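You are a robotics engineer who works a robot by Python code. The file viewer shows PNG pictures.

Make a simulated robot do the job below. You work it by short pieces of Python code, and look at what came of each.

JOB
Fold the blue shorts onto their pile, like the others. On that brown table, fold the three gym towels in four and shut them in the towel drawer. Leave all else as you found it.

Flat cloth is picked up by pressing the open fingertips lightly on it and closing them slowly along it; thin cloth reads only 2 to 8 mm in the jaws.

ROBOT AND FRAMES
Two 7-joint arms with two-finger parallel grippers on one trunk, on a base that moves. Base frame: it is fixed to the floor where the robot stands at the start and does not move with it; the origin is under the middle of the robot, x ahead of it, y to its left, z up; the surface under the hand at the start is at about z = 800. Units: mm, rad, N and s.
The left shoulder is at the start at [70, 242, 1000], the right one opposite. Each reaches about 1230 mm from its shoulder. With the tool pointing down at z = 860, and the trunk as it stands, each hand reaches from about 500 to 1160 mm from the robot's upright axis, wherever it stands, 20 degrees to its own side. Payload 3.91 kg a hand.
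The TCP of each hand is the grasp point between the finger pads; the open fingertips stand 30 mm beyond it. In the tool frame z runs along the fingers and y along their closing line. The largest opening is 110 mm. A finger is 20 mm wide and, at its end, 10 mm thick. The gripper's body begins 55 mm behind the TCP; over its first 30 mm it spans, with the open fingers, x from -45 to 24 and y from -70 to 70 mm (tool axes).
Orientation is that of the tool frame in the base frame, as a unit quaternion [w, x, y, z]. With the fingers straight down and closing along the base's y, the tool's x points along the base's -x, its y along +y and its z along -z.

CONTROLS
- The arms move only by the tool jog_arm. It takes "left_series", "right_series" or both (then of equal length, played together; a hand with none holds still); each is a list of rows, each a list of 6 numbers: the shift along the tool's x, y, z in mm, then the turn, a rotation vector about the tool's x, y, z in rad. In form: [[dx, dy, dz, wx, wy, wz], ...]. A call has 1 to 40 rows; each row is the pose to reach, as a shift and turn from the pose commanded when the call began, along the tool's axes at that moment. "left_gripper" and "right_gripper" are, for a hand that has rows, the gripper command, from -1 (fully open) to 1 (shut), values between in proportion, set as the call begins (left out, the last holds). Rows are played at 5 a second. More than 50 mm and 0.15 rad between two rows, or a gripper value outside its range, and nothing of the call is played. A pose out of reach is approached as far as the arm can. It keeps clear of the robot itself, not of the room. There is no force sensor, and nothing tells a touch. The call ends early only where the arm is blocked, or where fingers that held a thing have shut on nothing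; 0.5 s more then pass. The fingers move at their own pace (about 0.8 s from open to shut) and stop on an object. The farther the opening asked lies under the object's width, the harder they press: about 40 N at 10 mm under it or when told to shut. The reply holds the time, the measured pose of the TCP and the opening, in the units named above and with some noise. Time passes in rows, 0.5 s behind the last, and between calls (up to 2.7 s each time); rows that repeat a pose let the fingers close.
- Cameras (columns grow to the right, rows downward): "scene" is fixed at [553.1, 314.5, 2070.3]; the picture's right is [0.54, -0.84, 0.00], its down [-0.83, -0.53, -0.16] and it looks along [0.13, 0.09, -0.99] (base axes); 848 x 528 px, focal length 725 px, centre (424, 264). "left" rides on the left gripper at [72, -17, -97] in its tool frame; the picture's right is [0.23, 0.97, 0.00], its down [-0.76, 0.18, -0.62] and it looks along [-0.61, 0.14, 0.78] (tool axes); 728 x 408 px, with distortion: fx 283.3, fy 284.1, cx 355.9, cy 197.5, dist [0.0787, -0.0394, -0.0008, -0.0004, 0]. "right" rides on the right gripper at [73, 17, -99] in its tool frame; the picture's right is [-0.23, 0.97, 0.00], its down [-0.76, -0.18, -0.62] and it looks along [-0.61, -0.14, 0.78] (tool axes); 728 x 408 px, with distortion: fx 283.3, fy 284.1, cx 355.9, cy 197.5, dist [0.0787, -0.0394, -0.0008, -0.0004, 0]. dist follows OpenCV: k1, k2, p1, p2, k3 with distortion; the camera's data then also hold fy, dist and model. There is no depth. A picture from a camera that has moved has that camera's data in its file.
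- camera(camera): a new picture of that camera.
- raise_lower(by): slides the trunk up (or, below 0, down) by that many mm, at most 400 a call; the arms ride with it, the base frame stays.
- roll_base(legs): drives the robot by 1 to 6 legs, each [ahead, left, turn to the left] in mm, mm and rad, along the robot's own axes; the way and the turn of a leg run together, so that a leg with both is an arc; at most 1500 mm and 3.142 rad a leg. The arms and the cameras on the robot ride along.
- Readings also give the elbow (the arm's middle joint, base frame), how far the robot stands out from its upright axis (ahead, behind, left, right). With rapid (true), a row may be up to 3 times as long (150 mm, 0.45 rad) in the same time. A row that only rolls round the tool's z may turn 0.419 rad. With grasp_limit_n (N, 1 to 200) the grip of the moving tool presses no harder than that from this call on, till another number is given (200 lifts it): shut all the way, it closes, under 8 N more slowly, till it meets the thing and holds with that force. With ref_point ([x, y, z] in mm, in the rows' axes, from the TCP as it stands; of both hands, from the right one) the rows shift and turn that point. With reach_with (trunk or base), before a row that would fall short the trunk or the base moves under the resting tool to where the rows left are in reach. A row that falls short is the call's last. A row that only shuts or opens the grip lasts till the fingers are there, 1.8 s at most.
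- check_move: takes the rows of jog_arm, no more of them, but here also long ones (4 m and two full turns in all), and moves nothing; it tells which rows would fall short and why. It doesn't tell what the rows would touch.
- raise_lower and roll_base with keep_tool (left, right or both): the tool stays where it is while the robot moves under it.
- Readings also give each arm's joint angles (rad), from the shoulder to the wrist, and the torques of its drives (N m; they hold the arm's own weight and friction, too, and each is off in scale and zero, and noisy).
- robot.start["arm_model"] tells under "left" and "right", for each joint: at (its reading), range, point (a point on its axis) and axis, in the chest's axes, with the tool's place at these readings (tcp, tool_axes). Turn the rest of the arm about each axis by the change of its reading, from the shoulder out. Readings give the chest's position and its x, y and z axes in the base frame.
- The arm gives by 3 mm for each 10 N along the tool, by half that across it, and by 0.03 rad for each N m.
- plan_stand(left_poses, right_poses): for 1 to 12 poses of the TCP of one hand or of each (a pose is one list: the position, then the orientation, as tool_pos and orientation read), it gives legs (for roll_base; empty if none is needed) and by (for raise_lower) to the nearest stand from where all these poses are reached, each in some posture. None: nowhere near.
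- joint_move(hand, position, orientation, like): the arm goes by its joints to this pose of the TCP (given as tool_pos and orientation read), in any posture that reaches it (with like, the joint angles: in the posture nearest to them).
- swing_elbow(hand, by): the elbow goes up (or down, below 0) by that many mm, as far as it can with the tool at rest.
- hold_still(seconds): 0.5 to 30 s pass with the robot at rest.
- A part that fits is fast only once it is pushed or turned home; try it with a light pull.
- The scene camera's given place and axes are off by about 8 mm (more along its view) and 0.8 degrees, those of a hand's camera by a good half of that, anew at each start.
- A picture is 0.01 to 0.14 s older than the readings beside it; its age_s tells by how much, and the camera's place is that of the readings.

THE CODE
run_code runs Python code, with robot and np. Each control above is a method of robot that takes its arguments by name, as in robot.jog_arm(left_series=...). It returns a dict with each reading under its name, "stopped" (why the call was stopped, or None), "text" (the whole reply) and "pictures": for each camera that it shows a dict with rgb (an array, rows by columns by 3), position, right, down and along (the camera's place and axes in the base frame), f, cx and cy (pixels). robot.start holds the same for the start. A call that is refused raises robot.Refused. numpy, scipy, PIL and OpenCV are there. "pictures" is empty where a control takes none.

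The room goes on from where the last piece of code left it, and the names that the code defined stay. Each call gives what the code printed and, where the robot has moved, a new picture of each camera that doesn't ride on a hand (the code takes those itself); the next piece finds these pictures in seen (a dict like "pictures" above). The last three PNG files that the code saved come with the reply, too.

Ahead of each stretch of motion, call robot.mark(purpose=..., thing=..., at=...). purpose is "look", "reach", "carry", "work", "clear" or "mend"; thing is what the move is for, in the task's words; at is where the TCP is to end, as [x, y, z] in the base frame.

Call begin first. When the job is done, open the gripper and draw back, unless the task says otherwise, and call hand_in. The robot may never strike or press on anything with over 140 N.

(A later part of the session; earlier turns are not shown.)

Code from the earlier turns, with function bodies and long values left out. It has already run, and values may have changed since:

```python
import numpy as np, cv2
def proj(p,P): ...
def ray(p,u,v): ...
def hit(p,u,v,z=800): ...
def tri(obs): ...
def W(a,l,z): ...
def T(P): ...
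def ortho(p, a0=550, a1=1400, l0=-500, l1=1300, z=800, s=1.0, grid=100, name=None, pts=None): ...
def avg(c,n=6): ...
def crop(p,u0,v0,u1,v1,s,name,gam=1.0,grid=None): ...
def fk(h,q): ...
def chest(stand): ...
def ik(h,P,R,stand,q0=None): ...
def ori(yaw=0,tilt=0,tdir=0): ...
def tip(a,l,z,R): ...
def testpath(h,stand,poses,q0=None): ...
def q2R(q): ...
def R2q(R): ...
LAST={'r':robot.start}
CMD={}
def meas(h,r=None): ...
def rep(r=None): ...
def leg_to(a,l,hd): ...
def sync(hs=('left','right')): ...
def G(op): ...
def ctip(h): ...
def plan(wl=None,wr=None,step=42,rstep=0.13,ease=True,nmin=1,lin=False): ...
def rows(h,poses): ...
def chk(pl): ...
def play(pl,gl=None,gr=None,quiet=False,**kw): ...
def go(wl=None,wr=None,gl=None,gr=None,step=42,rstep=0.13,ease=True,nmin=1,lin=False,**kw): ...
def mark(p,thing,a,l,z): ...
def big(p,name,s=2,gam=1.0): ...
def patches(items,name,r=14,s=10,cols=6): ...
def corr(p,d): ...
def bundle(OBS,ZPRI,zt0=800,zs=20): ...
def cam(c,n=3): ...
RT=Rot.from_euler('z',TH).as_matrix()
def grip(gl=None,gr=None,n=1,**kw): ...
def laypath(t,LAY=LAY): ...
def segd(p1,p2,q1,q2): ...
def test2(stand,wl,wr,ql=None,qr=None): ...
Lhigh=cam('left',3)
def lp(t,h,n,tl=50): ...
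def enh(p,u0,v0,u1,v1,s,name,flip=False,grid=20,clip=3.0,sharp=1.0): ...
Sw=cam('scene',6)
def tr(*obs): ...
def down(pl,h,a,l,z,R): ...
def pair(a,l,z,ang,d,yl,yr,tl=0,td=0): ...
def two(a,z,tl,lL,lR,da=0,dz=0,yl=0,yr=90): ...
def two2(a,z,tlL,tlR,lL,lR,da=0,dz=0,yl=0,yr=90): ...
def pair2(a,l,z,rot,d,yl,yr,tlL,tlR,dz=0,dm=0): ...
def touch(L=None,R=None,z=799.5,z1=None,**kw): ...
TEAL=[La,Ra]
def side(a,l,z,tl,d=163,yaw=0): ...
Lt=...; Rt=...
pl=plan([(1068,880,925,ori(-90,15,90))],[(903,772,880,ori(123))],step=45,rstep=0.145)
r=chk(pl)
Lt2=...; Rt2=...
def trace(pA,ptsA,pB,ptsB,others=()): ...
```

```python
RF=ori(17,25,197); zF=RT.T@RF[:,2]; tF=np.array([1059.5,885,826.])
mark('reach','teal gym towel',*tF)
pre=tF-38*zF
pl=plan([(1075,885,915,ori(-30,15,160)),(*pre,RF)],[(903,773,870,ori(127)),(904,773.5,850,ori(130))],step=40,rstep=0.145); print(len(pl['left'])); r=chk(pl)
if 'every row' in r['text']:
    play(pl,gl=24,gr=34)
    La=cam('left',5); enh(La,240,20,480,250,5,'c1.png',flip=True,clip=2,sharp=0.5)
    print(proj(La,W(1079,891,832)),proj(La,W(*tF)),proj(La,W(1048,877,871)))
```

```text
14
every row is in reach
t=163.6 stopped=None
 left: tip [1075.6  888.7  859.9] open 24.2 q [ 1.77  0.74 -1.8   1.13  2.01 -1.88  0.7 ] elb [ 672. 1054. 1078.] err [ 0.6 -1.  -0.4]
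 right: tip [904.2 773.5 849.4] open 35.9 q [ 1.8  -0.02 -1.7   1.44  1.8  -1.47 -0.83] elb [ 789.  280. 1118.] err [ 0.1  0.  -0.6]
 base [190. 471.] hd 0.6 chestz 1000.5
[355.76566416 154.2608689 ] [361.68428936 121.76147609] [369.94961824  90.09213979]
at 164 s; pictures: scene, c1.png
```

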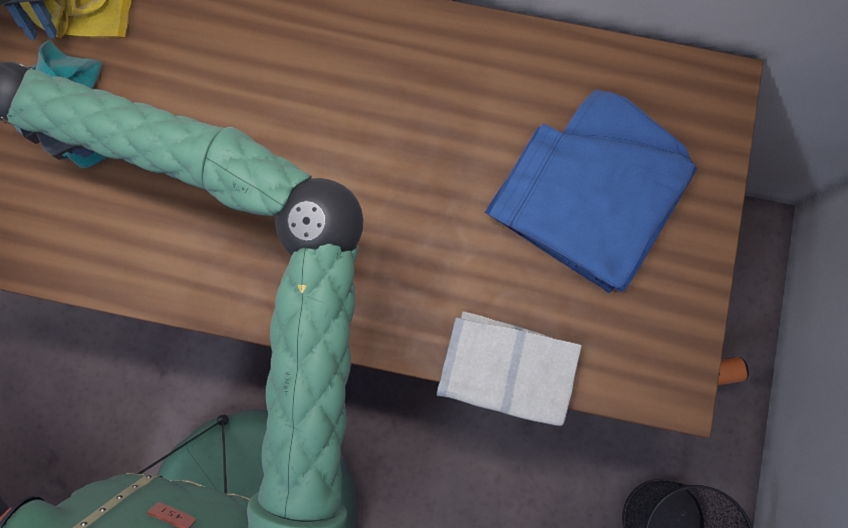

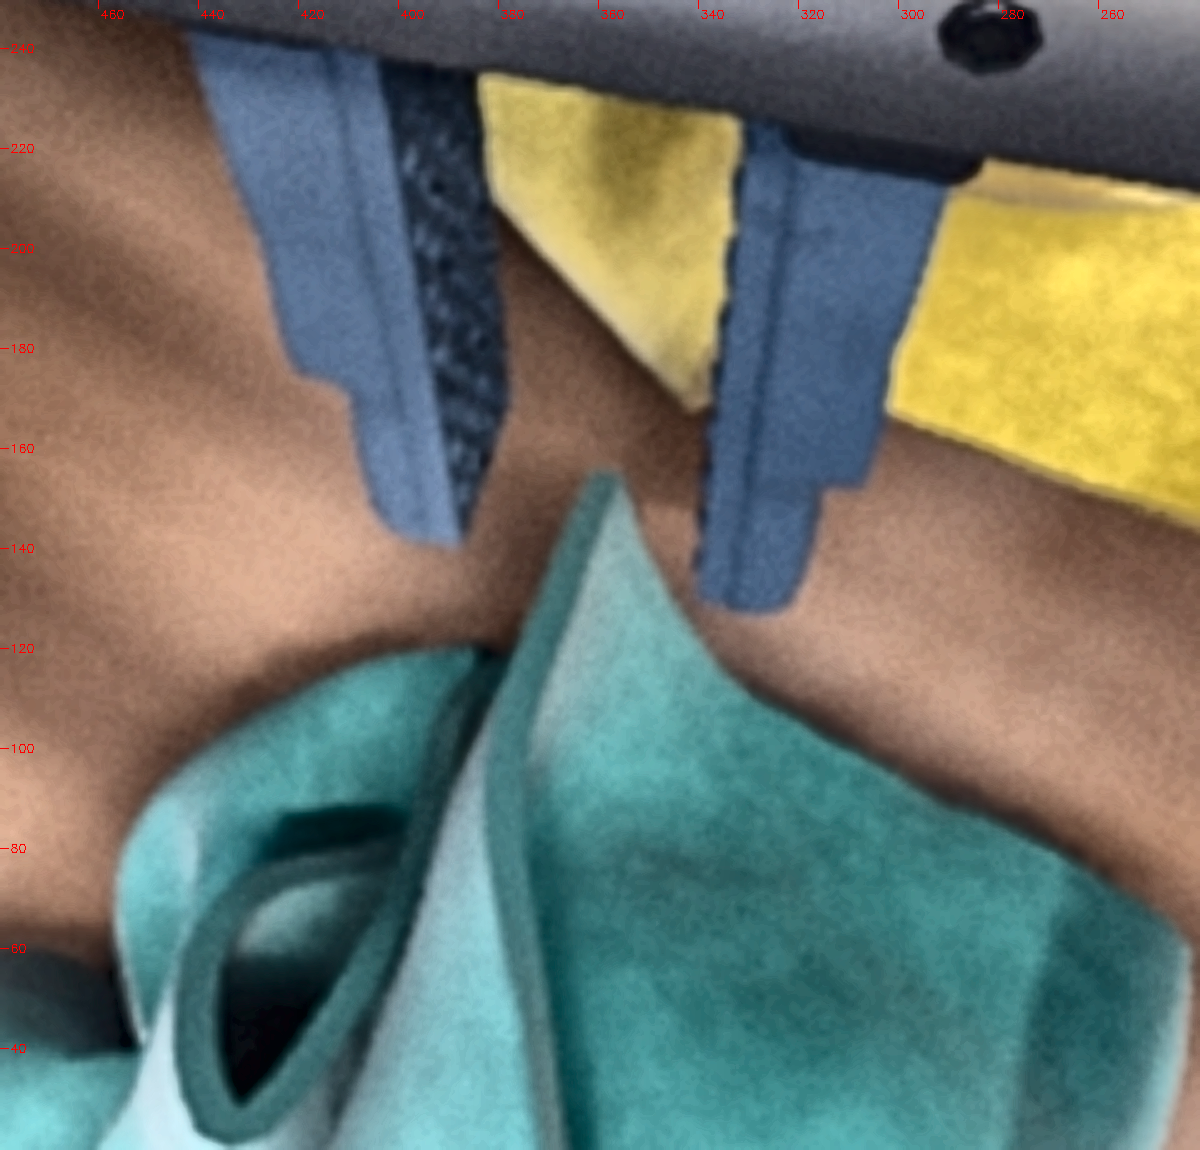

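```python
rep()
pL=cam('left',4); pR=cam('right',4); pS=cam('scene',4)
big(pL,'L.png'); big(pR,'R.png'); big(pS,'S.png')
print(CMD)
```

```text
t=163.6 stopped=None
 left: tip [1075.6  888.7  859.9] open 24.2 q [ 1.77  0.74 -1.8   1.13  2.01 -1.88  0.7 ] elb [ 672. 1054. 1078.] err [ 0.6 -1.  -0.4]
 right: tip [904.2 773.5 849.4] open 35.9 q [ 1.8  -0.02 -1.7   1.44  1.8  -1.47 -0.83] elb [ 789.  280. 1118.] err [ 0.1  0.  -0.6]
 base [190. 471.] hd 0.6 chestz 1000.5
{'left': (array([ 713.75253067, 1212.54087588,  887.62892952]), array([[-7.22856526e-01, -6.03207988e-01, -3.37073534e-01],
       [-5.46692096e-01,  7.97583929e-01, -2.54926711e-01],
       [ 4.22618262e-01,  2.77555756e-17, -9.06307787e-01]])), 'right': (array([ 583.12043013, 1037.0577679 ,  880.        ]), array([[ 0.86689675, -0.49848774,  0.        ],
       [-0.49848774, -0.86689675, -0.        ],
       [ 0.        ,  0.        , -1.        ]]))}
at 164 s; pictures: L.png, R.png, S.png
```

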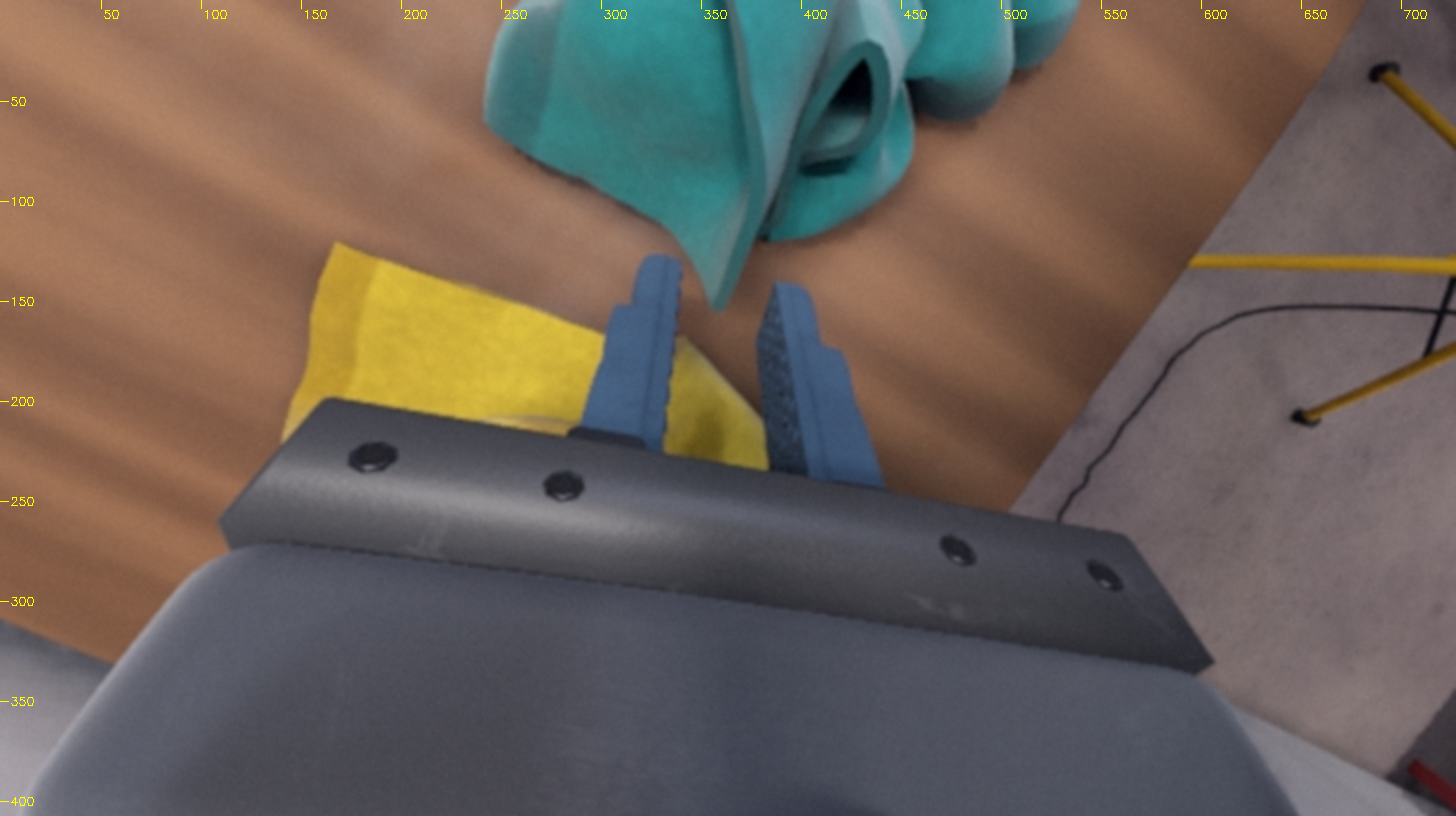

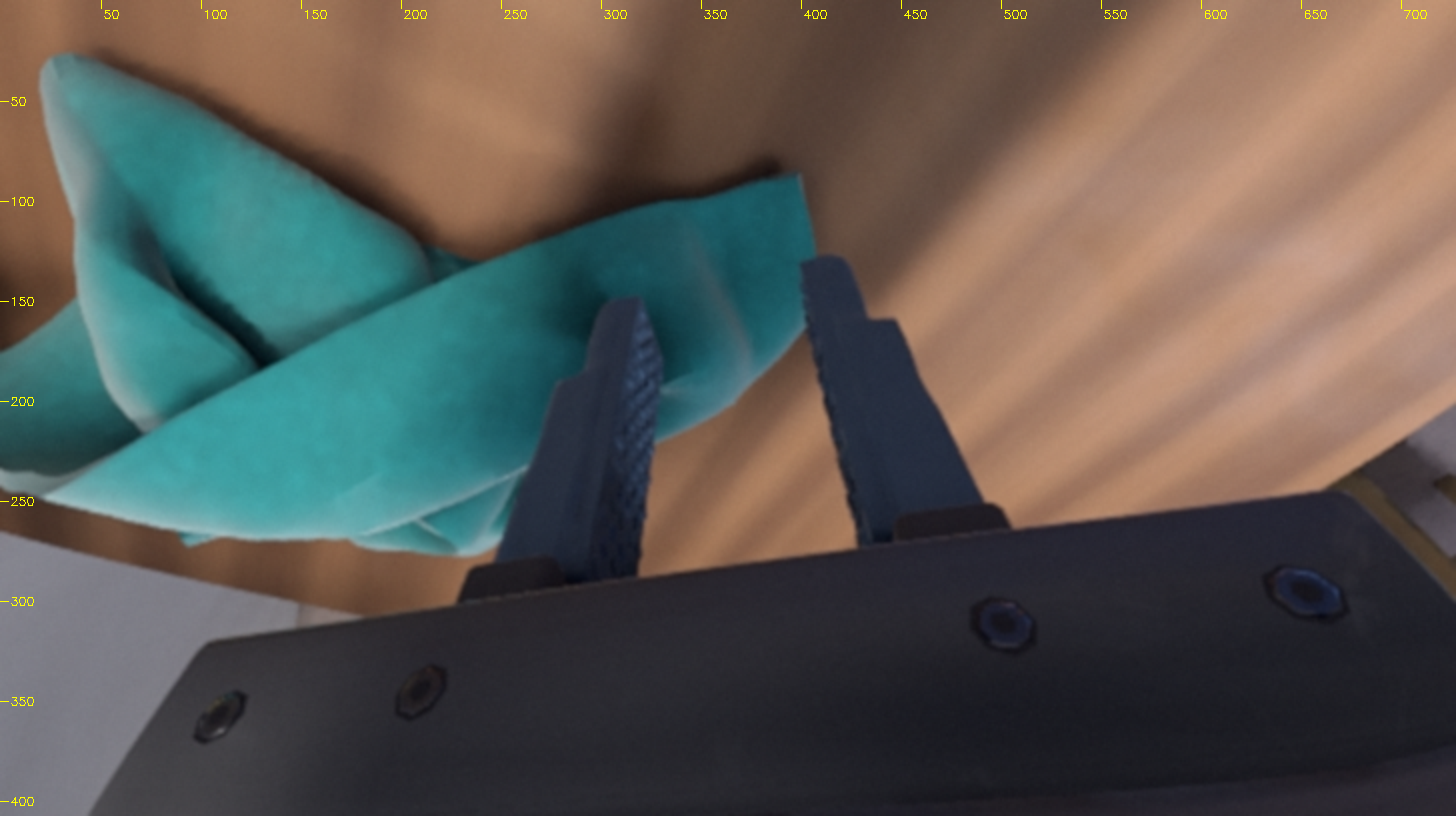

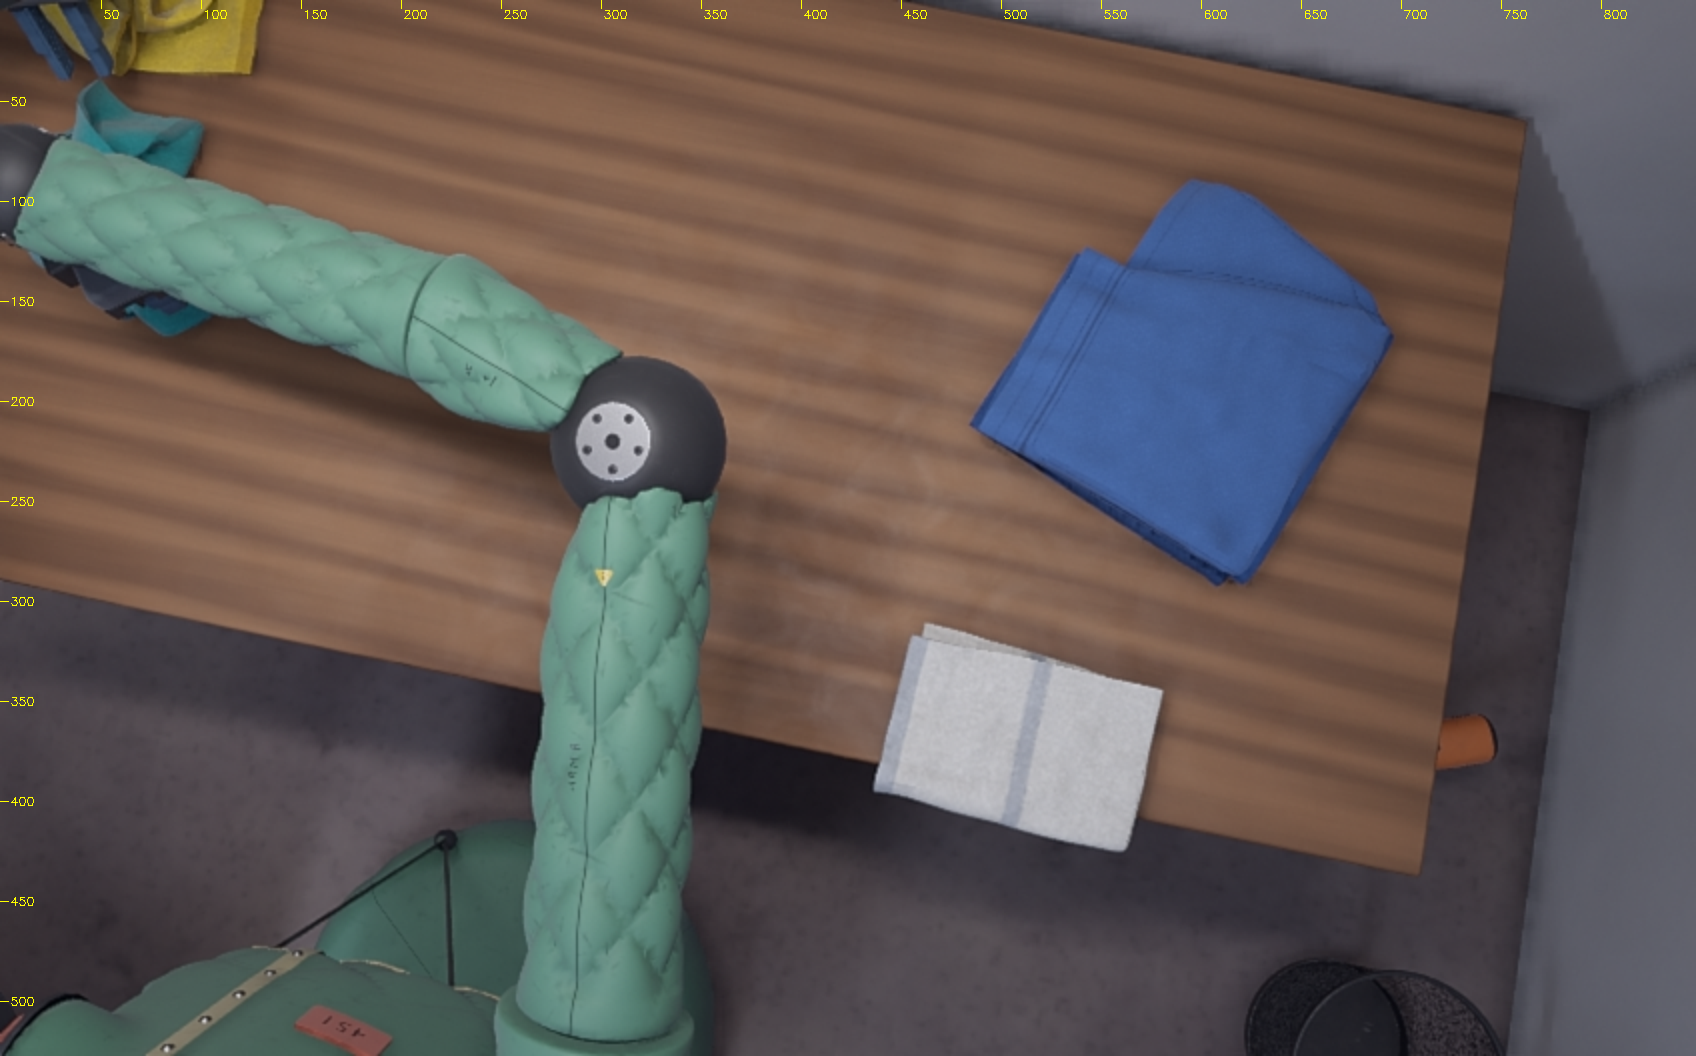

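```python
enh(pL,260,0,480,200,6,'L.png')
# where would fingertips be at candidate poses
def fingers(tp,R,op):
    P=W(*tp); out=[]
    for s in (-1,1):
        for dx in (-10,10):
            for dy in (0,10):
                out.append(P+R[:,1]*s*(op/2+dy)+R[:,0]*dx)
    return np.array(out)
for tp in [(1062,887,828),(1064,888,824)]:
    print(tp, proj(pL,fingers(tp,RF,24)).round(0).tolist())
    print([T(x).round(0).tolist() for x in fingers(tp,RF,24)])
print(proj(pL,W(1079,891,832)))
```

```text
(1062, 887, 828) [[341.0, 137.0], [326.0, 133.0], [348.0, 107.0], [332.0, 103.0], [376.0, 145.0], [391.0, 148.0], [386.0, 116.0], [401.0, 120.0]]
[[1074.0, 878.0, 824.0], [1077.0, 869.0, 824.0], [1057.0, 873.0, 832.0], [1060.0, 863.0, 832.0], [1067.0, 901.0, 824.0], [1064.0, 911.0, 824.0], [1050.0, 896.0, 832.0], [1047.0, 905.0, 832.0]]
(1064, 888, 824) [[341.0, 140.0], [326.0, 137.0], [347.0, 112.0], [332.0, 108.0], [375.0, 148.0], [389.0, 151.0], [384.0, 120.0], [399.0, 124.0]]
[[1076.0, 879.0, 820.0], [1079.0, 870.0, 820.0], [1059.0, 874.0, 828.0], [1062.0, 864.0, 828.0], [1069.0, 902.0, 820.0], [1066.0, 912.0, 820.0], [1052.0, 897.0, 828.0], [1049.0, 906.0, 828.0]]
[355.76566416 154.2608689 ]
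at 164 s; pictures: L.png
```

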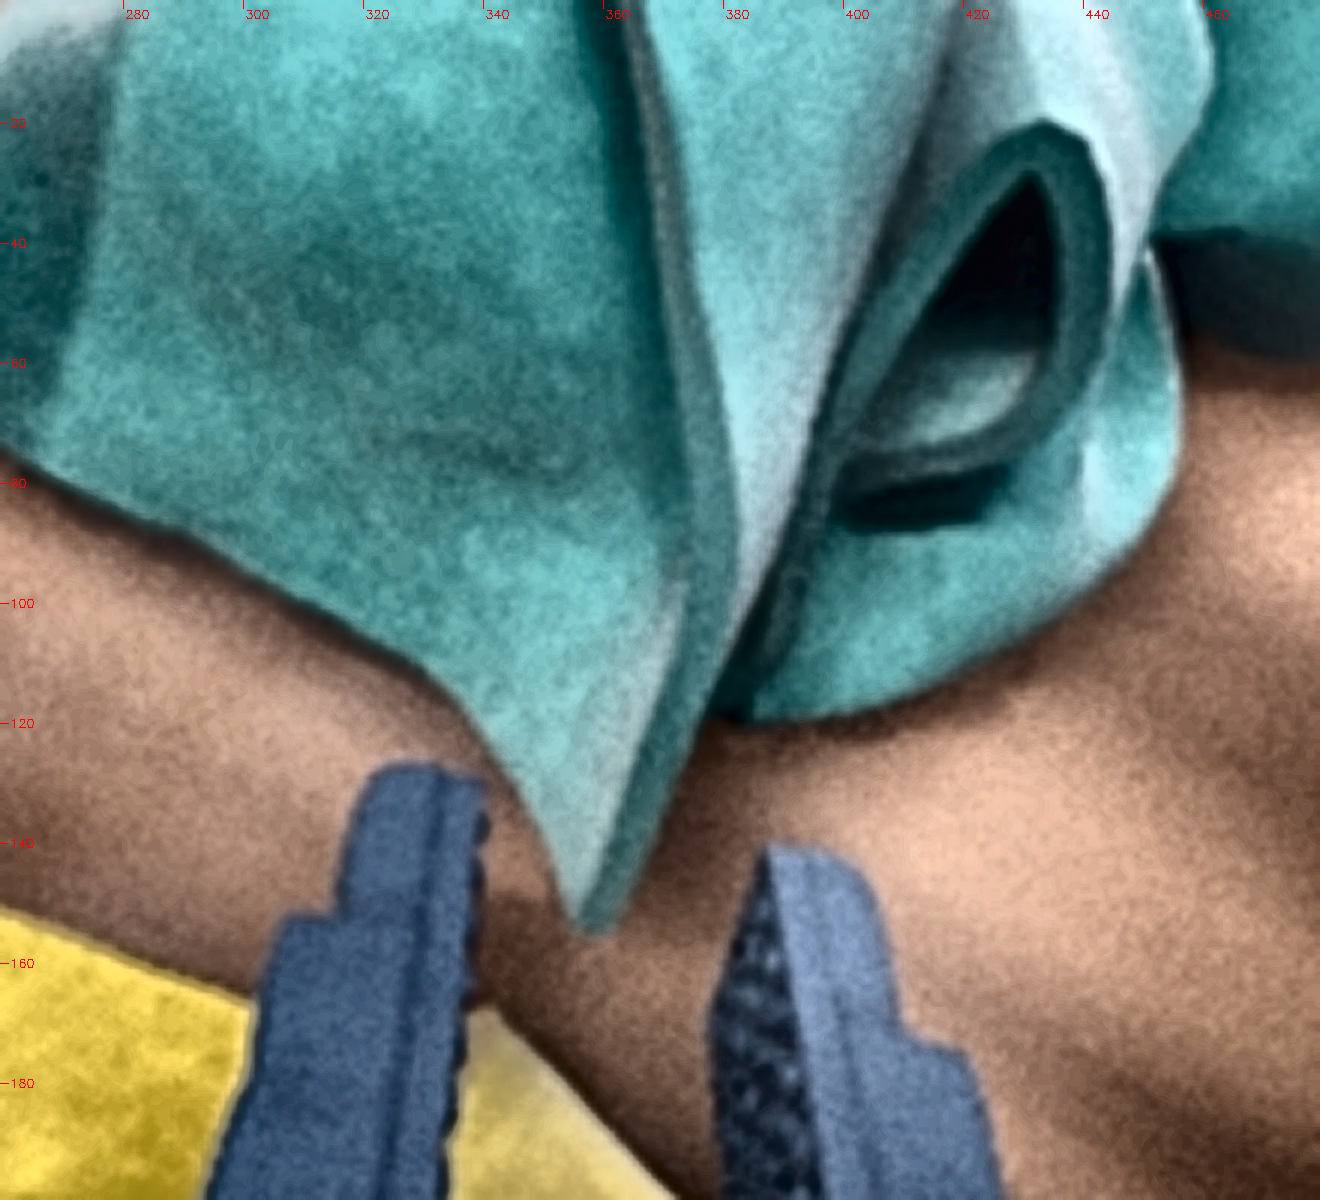

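```python
mark('reach','teal towel',1063,888.5,826)
RE=ori(130)
pl=plan([(1067,888.5,838,RF)],[(904,773.5,811,RE)],step=30,ease=False)
down(pl,'left',1063,888.5,826,RF); down(pl,'right',904,773.5,799.8,RE)
play(pl)
pL2=cam('left',4); pR2=cam('right',4)
enh(pL2,240,40,500,240,5,'L.png'); enh(pR2,230,40,490,240,5,'R.png')
```

```text
t=164.7 stopped=None
 left: tip [1064.1  887.2  825.6] open 24.2 q [ 1.74  0.76 -1.81  1.18  2.   -1.83  0.71] elb [ 667. 1065. 1063.] err [ 1.  -1.4 -0.3]
 right: tip [904.8 774.  806.1] open 33.0 q [ 1.76 -0.02 -1.73  1.44  1.76 -1.42 -0.82] elb [ 794.  281. 1095.] err [0.5 0.2 6.3]
 base [190. 471.] hd 0.6 chestz 1000.9
at 165 s; pictures: scene, L.png, R.png
```

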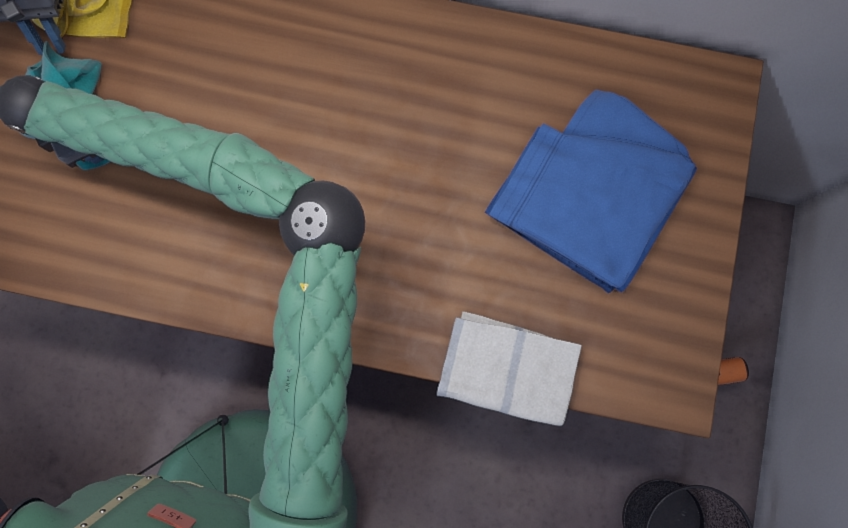

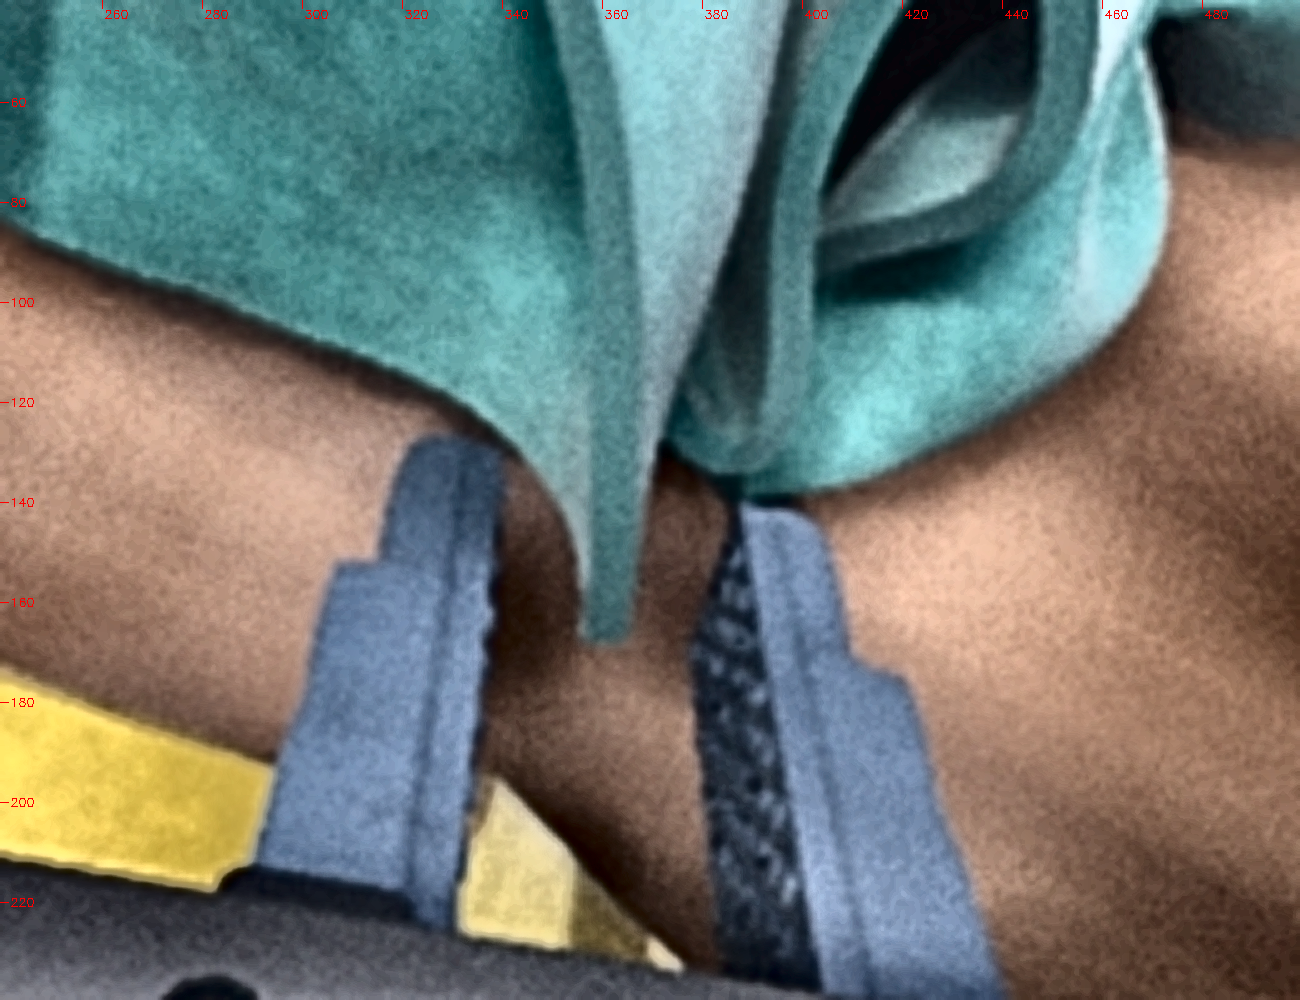

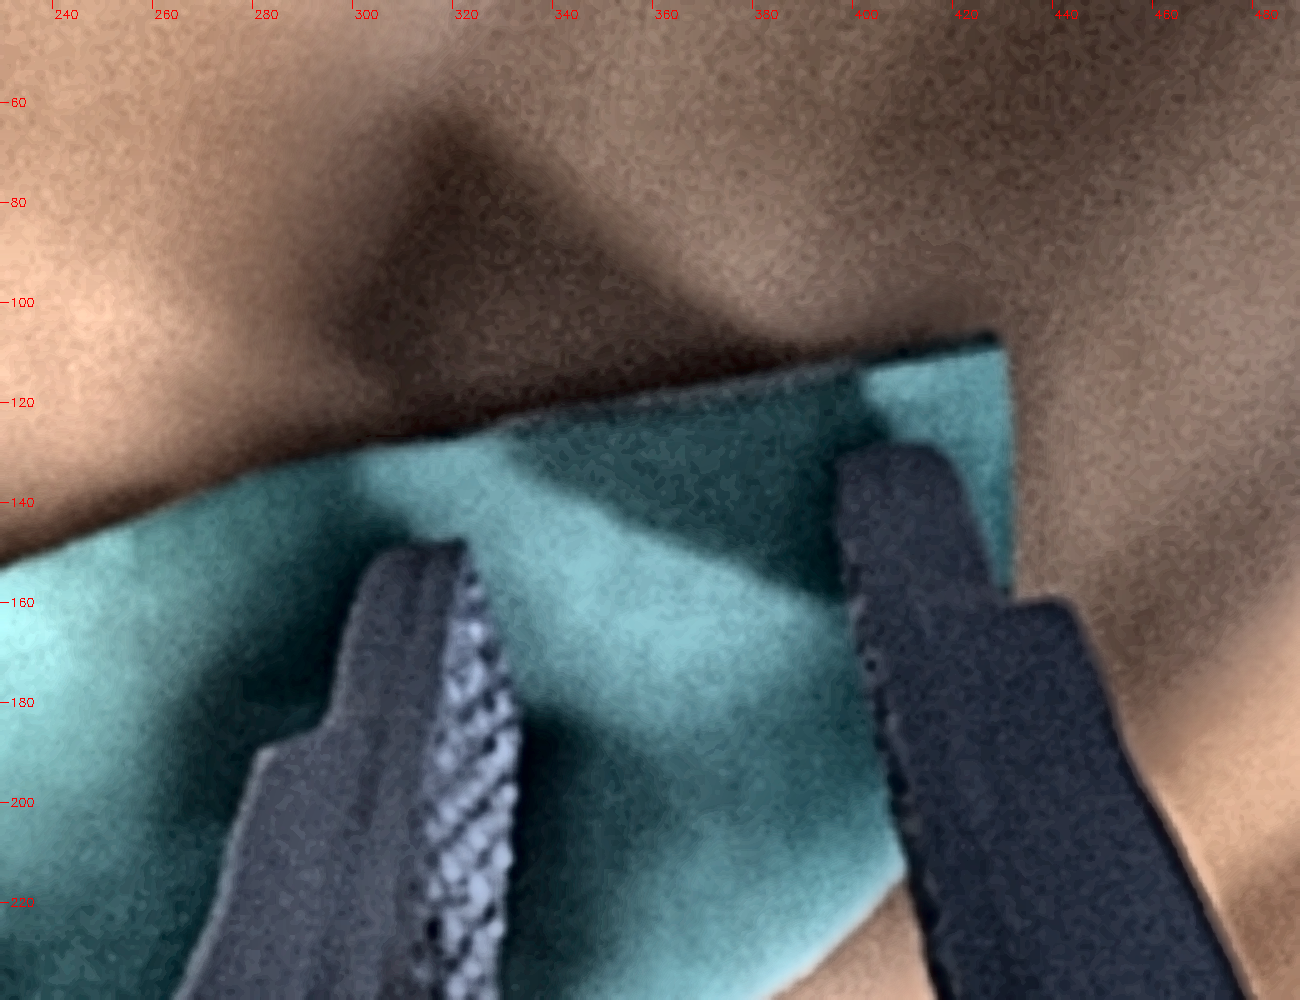

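```python
X=tr((pL,358,153),(pL2,361,167))
P,R=meas('left'); print('tool coords of tip',R.T@(W(*X)-P))
# rays through top edge points, intersect with mid plane y=0 of the tool
for u,v in [(361,167),(362,140),(362,120),(362,100),(360,70),(356,40),(350,140),(335,122)]:
    d=ray(pL2,u,v); o=pL2['position']; 
    pts=[R.T@(o+d*t-P) for t in (110,130,150,170)]
    print((u,v),[x.round(0).tolist() for x in pts])
X=tr((pL,383,117),(pL2,388,133)); print(R.T@(W(*X)-P))
X=tr((pR,400,87),(pR2,430,109))
big(pR2,'R.png'); big(pL2,'L.png')
```

```text
[1080.7  910.5  705.9] [[1.7, -0.3], [-1.9, 0.4]]
tool coords of tip [-70.74266259  17.32190054 129.3292362 ]
(361, 167) [[17.0, -4.0, -13.0], [7.0, -1.0, 4.0], [-4.0, 1.0, 21.0], [-14.0, 4.0, 38.0]]
(362, 140) [[26.0, -6.0, -8.0], [17.0, -3.0, 10.0], [8.0, -1.0, 28.0], [-1.0, 1.0, 46.0]]
(362, 120) [[32.0, -7.0, -5.0], [24.0, -5.0, 14.0], [17.0, -3.0, 32.0], [9.0, -1.0, 51.0]]
(362, 100) [[38.0, -9.0, -2.0], [32.0, -7.0, 17.0], [25.0, -5.0, 36.0], [19.0, -3.0, 54.0]]
(360, 70) [[47.0, -12.0, 1.0], [42.0, -11.0, 20.0], [37.0, -9.0, 40.0], [33.0, -8.0, 59.0]]
(356, 40) [[55.0, -15.0, 3.0], [52.0, -15.0, 23.0], [49.0, -14.0, 42.0], [45.0, -13.0, 62.0]]
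(350, 140) [[25.0, -10.0, -8.0], [16.0, -9.0, 10.0], [7.0, -7.0, 28.0], [-2.0, -5.0, 46.0]]
(335, 122) [[29.0, -17.0, -5.0], [21.0, -17.0, 13.0], [13.0, -16.0, 31.0], [5.0, -16.0, 50.0]]
[1046.5  900.2  798.3] [[0.9, -0.3], [-1.1, 0.3]]
[ 0.32042634 17.62679836 60.2580663 ]
[899.2 741.6 823.1] [[5.2, -6.6], [-7.4, 8.4]]
at 165 s; pictures: R.png, L.png
```

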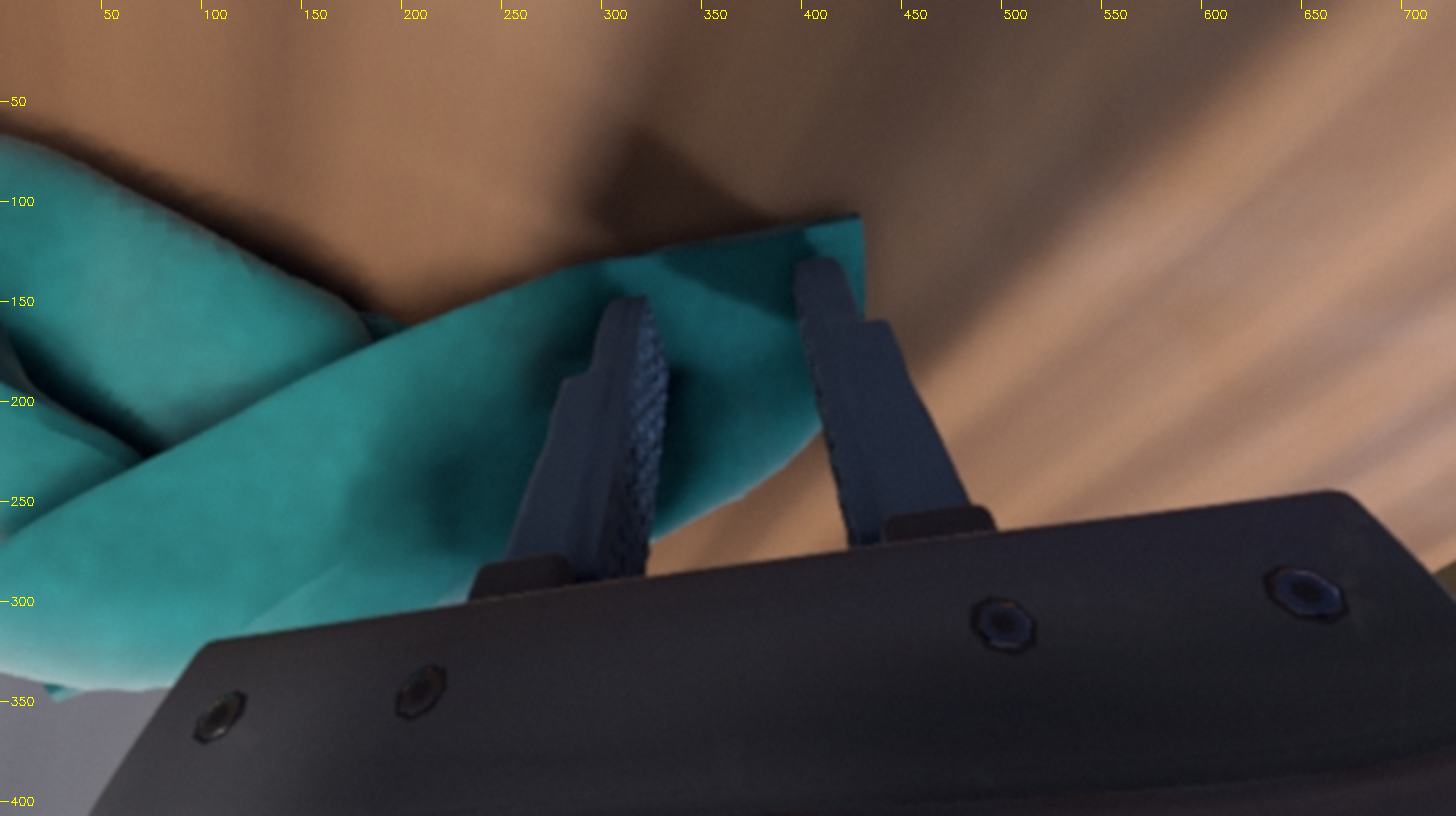

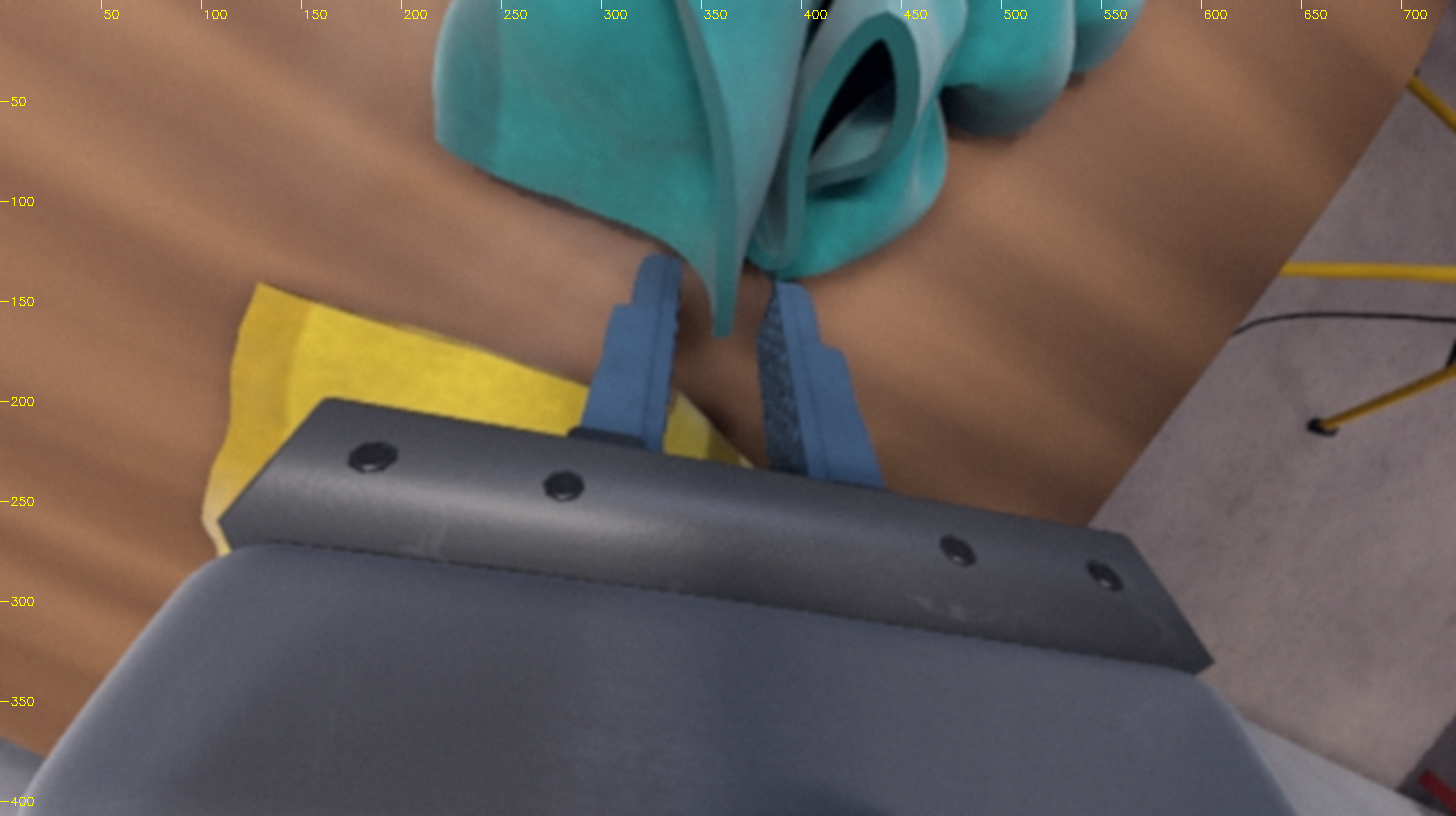

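```python
pS2=cam('scene',8); enh(pS2,0,0,120,100,10,'S.png',grid=10)
pL3=cam('left',4)
for t in (130,140,150,160,170,180):
    X=pL2['position']+ray(pL2,361,167)*t
    print(t,T(X).round(0),(R.T@(X-P)).round(0),proj(pS2,X).round(1))
print(proj(pS2,fingers((1064,887.2,825.6),RF,24)).round(1))
enh(pS,0,0,120,100,10,'S0.png',grid=10)
```

```text
130 [1069.  887.  852.] [ 7. -1.  4.] [43.  39.9]
140 [1070.  889.  842.] [ 2. -0. 13.] [45.  41.9]
150 [1070.  891.  832.] [-4.  1. 21.] [47.1 43.9]
160 [1071.  892.  822.] [-9.  3. 30.] [49.1 45.8]
170 [1072.  894.  812.] [-14.   4.  38.] [51.1 47.7]
180 [1073.  896.  803.] [-19.   5.  46.] [53.1 49.5]
[[57.5 44.9]
 [63.  44.4]
 [55.3 52.2]
 [60.9 51.7]
 [44.2 46.1]
 [38.7 46.5]
 [41.9 53.4]
 [36.3 53.9]]
at 165 s; pictures: S.png, S0.png
```

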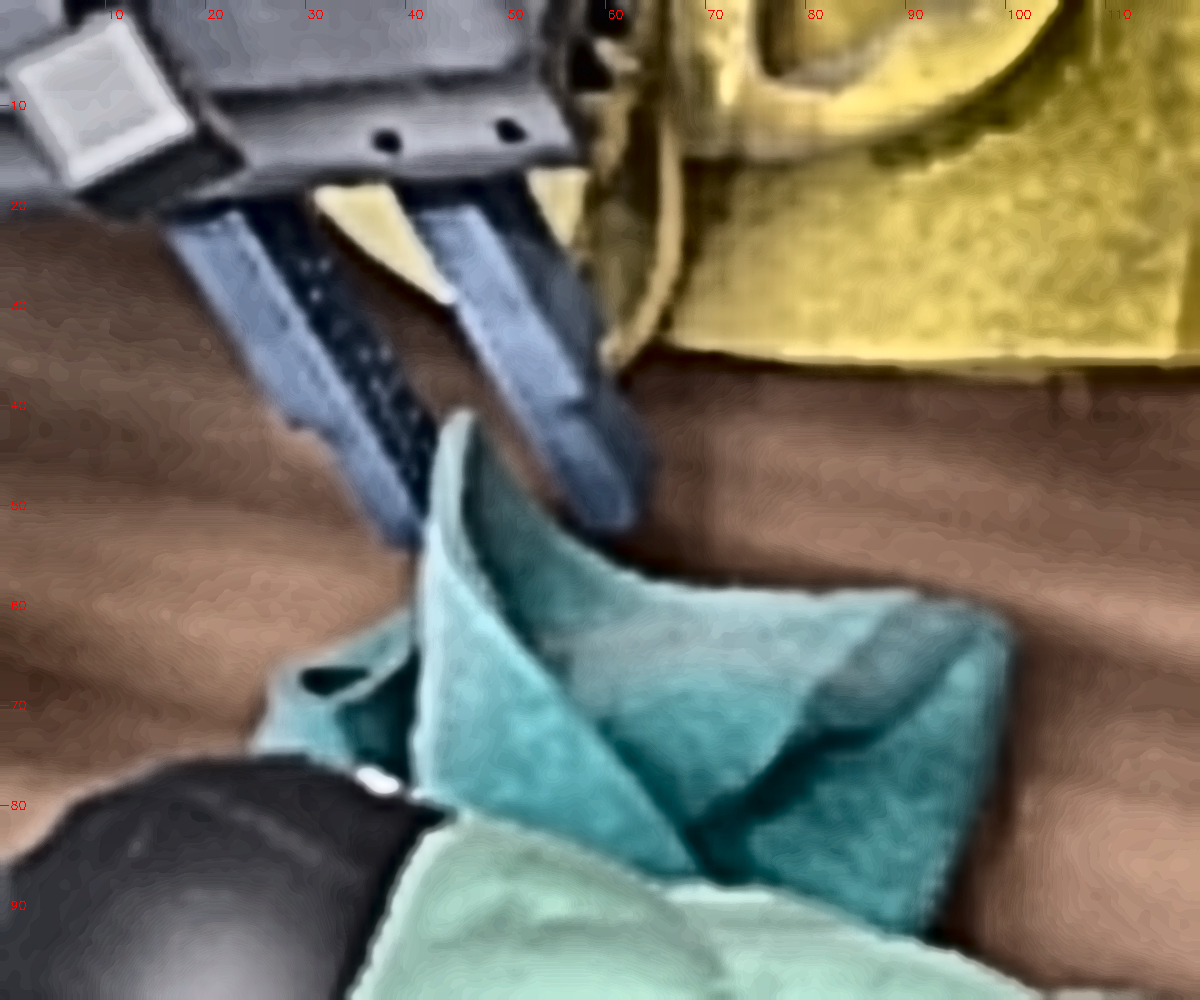

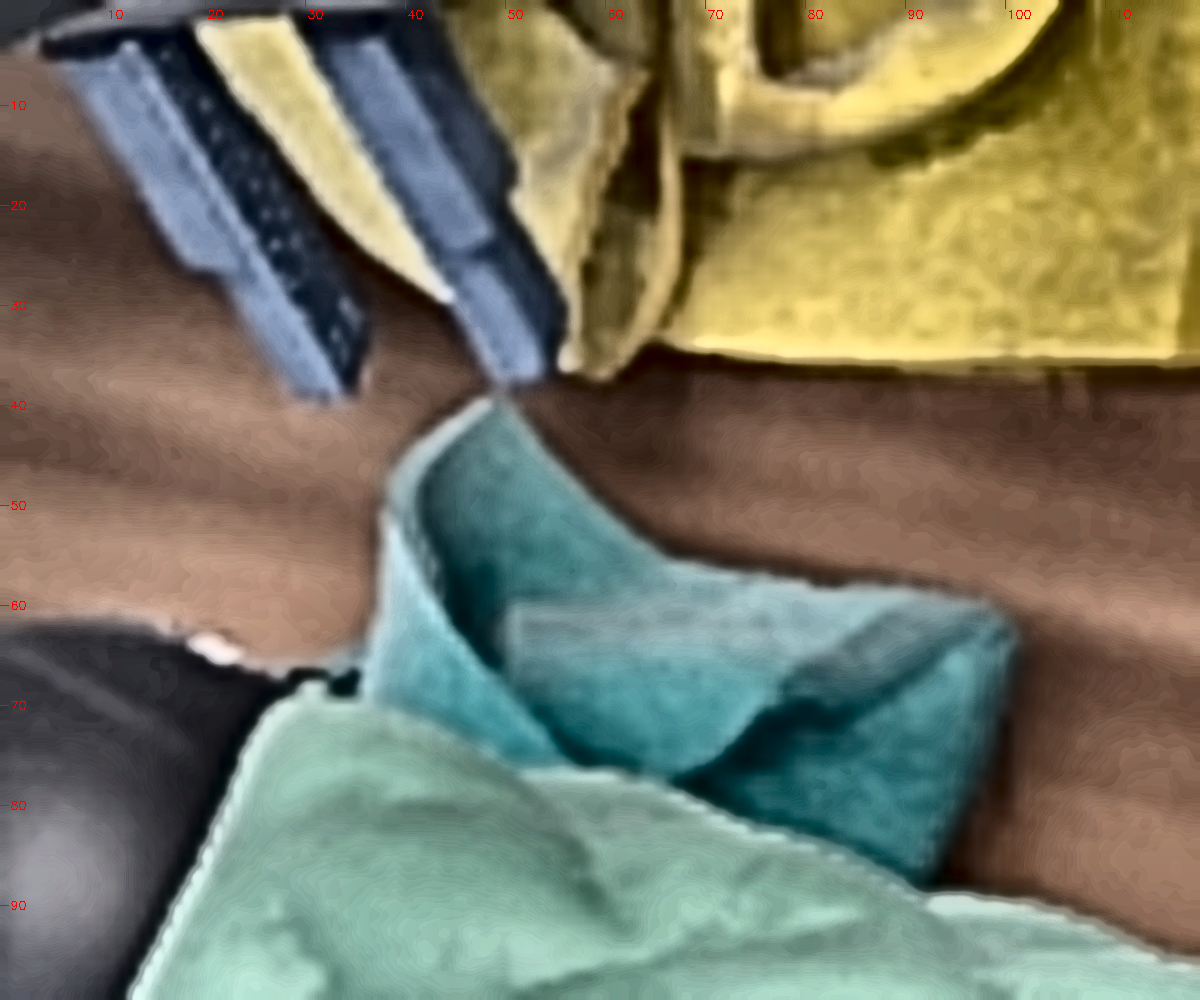

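```python
for uv in [(388,131),(397,110),(398,80),(408,45),(362,120),(362,100),(360,70)]:
    print(uv)
    for t in (120,140,150,160,170,180):
        X=pL2['position']+ray(pL2,*uv)*t
        print('   ',t,T(X).round(0),(R.T@(X-P)).round(0),proj(pS2,X).round(1))
```

```text
(388, 131)
    120 [1050.  888.  862.] [27.  5.  2.] [36.5 47. ]
    140 [1049.  892.  843.] [19.  9. 20.] [40.  52.4]
    150 [1048.  893.  833.] [15. 11. 29.] [41.8 55. ]
    160 [1047.  895.  823.] [12. 13. 38.] [43.5 57.6]
    170 [1046.  897.  813.] [ 8. 15. 47.] [45.2 60.1]
    180 [1045.  899.  803.] [ 4. 17. 56.] [46.8 62.7]
(397, 110)
    120 [1042.  887.  863.] [35.  6.  5.] [35.5 51.5]
    140 [1039.  890.  844.] [29. 10. 24.] [38.9 57.5]
    150 [1037.  892.  834.] [26. 13. 33.] [40.6 60.5]
    160 [1036.  894.  824.] [22. 15. 42.] [42.2 63.4]
    170 [1034.  896.  814.] [19. 17. 51.] [43.9 66.2]
    180 [1033.  897.  805.] [16. 19. 60.] [45.5 69.1]
(398, 80)
    120 [1032.  881.  864.] [45.  4.  9.] [36.8 56.7]
    140 [1028.  884.  845.] [40.  7. 28.] [40.4 63.6]
    150 [1026.  885.  835.] [38.  9. 37.] [42.2 66.9]
    160 [1023.  886.  825.] [36. 11. 47.] [43.9 70.2]
    170 [1021.  888.  816.] [33. 13. 56.] [45.6 73.5]
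    180 [1019.  889.  806.] [31. 15. 66.] [47.3 76.7]
(408, 45)
    120 [1021.  878.  867.] [57.  4. 11.] [36.  62.3]
    140 [1015.  880.  848.] [54.  8. 30.] [39.5 69.9]
    150 [1012.  881.  838.] [52.  9. 40.] [41.2 73.7]
    160 [1009.  882.  829.] [51. 11. 50.] [42.9 77.4]
    170 [1005.  883.  820.] [49. 13. 60.] [44.6 81.1]
    180 [1002.  884.  810.] [48. 15. 69.] [46.2 84.7]
(362, 120)
    120 [1052.  877.  860.] [28. -6.  5.] [43.4 48. ]
    140 [1050.  878.  841.] [21. -4. 23.] [48.  53.4]
    150 [1050.  879.  831.] [17. -3. 32.] [50.2 56.1]
    160 [1049.  880.  821.] [13. -2. 41.] [52.4 58.8]
    170 [1048.  881.  811.] [ 9. -1. 51.] [54.6 61.4]
    180 [1048.  882.  801.] [ 5.  0. 60.] [56.7 63.9]
(362, 100)
    120 [1045.  873.  861.] [35. -8.  7.] [44.3 51.7]
    140 [1043.  874.  841.] [29. -6. 26.] [49.  57.8]
    150 [1041.  875.  831.] [25. -5. 36.] [51.4 60.7]
    160 [1040.  875.  821.] [22. -4. 45.] [53.6 63.7]
    170 [1039.  876.  811.] [19. -3. 54.] [55.9 66.5]
    180 [1038.  877.  801.] [16. -2. 64.] [58.1 69.4]
(360, 70)
    120 [1036.  867.  862.] [ 45. -11.  11.] [45.9 56.7]
    140 [1032.  867.  842.] [ 40. -10.  30.] [50.9 63.5]
    150 [1030.  867.  833.] [37. -9. 40.] [53.3 66.8]
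    160 [1029.  867.  823.] [35. -9. 49.] [55.7 70.1]
    170 [1027.  867.  813.] [33. -8. 59.] [58.1 73.4]
    180 [1025.  867.  803.] [30. -7. 69.] [60.4 76.5]
at 165 s; pictures: none, as the robot has not moved
```

```python
mark('work','teal towel',904,773.5,802)
play({'right':[(tip(904,773.5,802,RE),RE)]},gr=0,grasp_limit_n=30)
hold=robot.hold_still(seconds=0.5); LAST['r']=hold; rep()
pL4=cam('left',4); pR4=cam('right',4); pS4=cam('scene',8)
enh(pL4,240,40,500,240,5,'L.png'); enh(pR4,230,40,490,240,5,'R.png'); enh(pS4,0,0,120,100,10,'S.png',grid=10)
```

```text
t=165.9 stopped=None
 left: tip [1064.2  887.5  825.7] open 24.2 q [ 1.74  0.76 -1.81  1.18  2.   -1.83  0.71] elb [ 666. 1065. 1063.] err [ 1.1 -1.1 -0.2]
 right: tip [905.5 774.3 806.5] open 4.9 q [ 1.76 -0.02 -1.73  1.44  1.76 -1.43 -0.82] elb [ 794.  281. 1095.] err [1.3 0.6 4.5]
 base [190. 471.] hd 0.6 chestz 1000.7
t=166.6 stopped=None
 left: tip [1064.1  887.3  825.9] open 24.2 q [ 1.74  0.76 -1.81  1.18  2.   -1.83  0.71] elb [ 667. 1065. 1063.] err [ 1.  -1.3  0. ]
 right: tip [905.2 774.  806.5] open 3.9 q [ 1.75 -0.02 -1.73  1.44  1.76 -1.43 -0.82] elb [ 794.  281. 1094.] err [1.1 0.3 4.5]
 base [190. 471.] hd 0.6 chestz 1000.7
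at 167 s; pictures: scene, L.png, R.png, S.png
```

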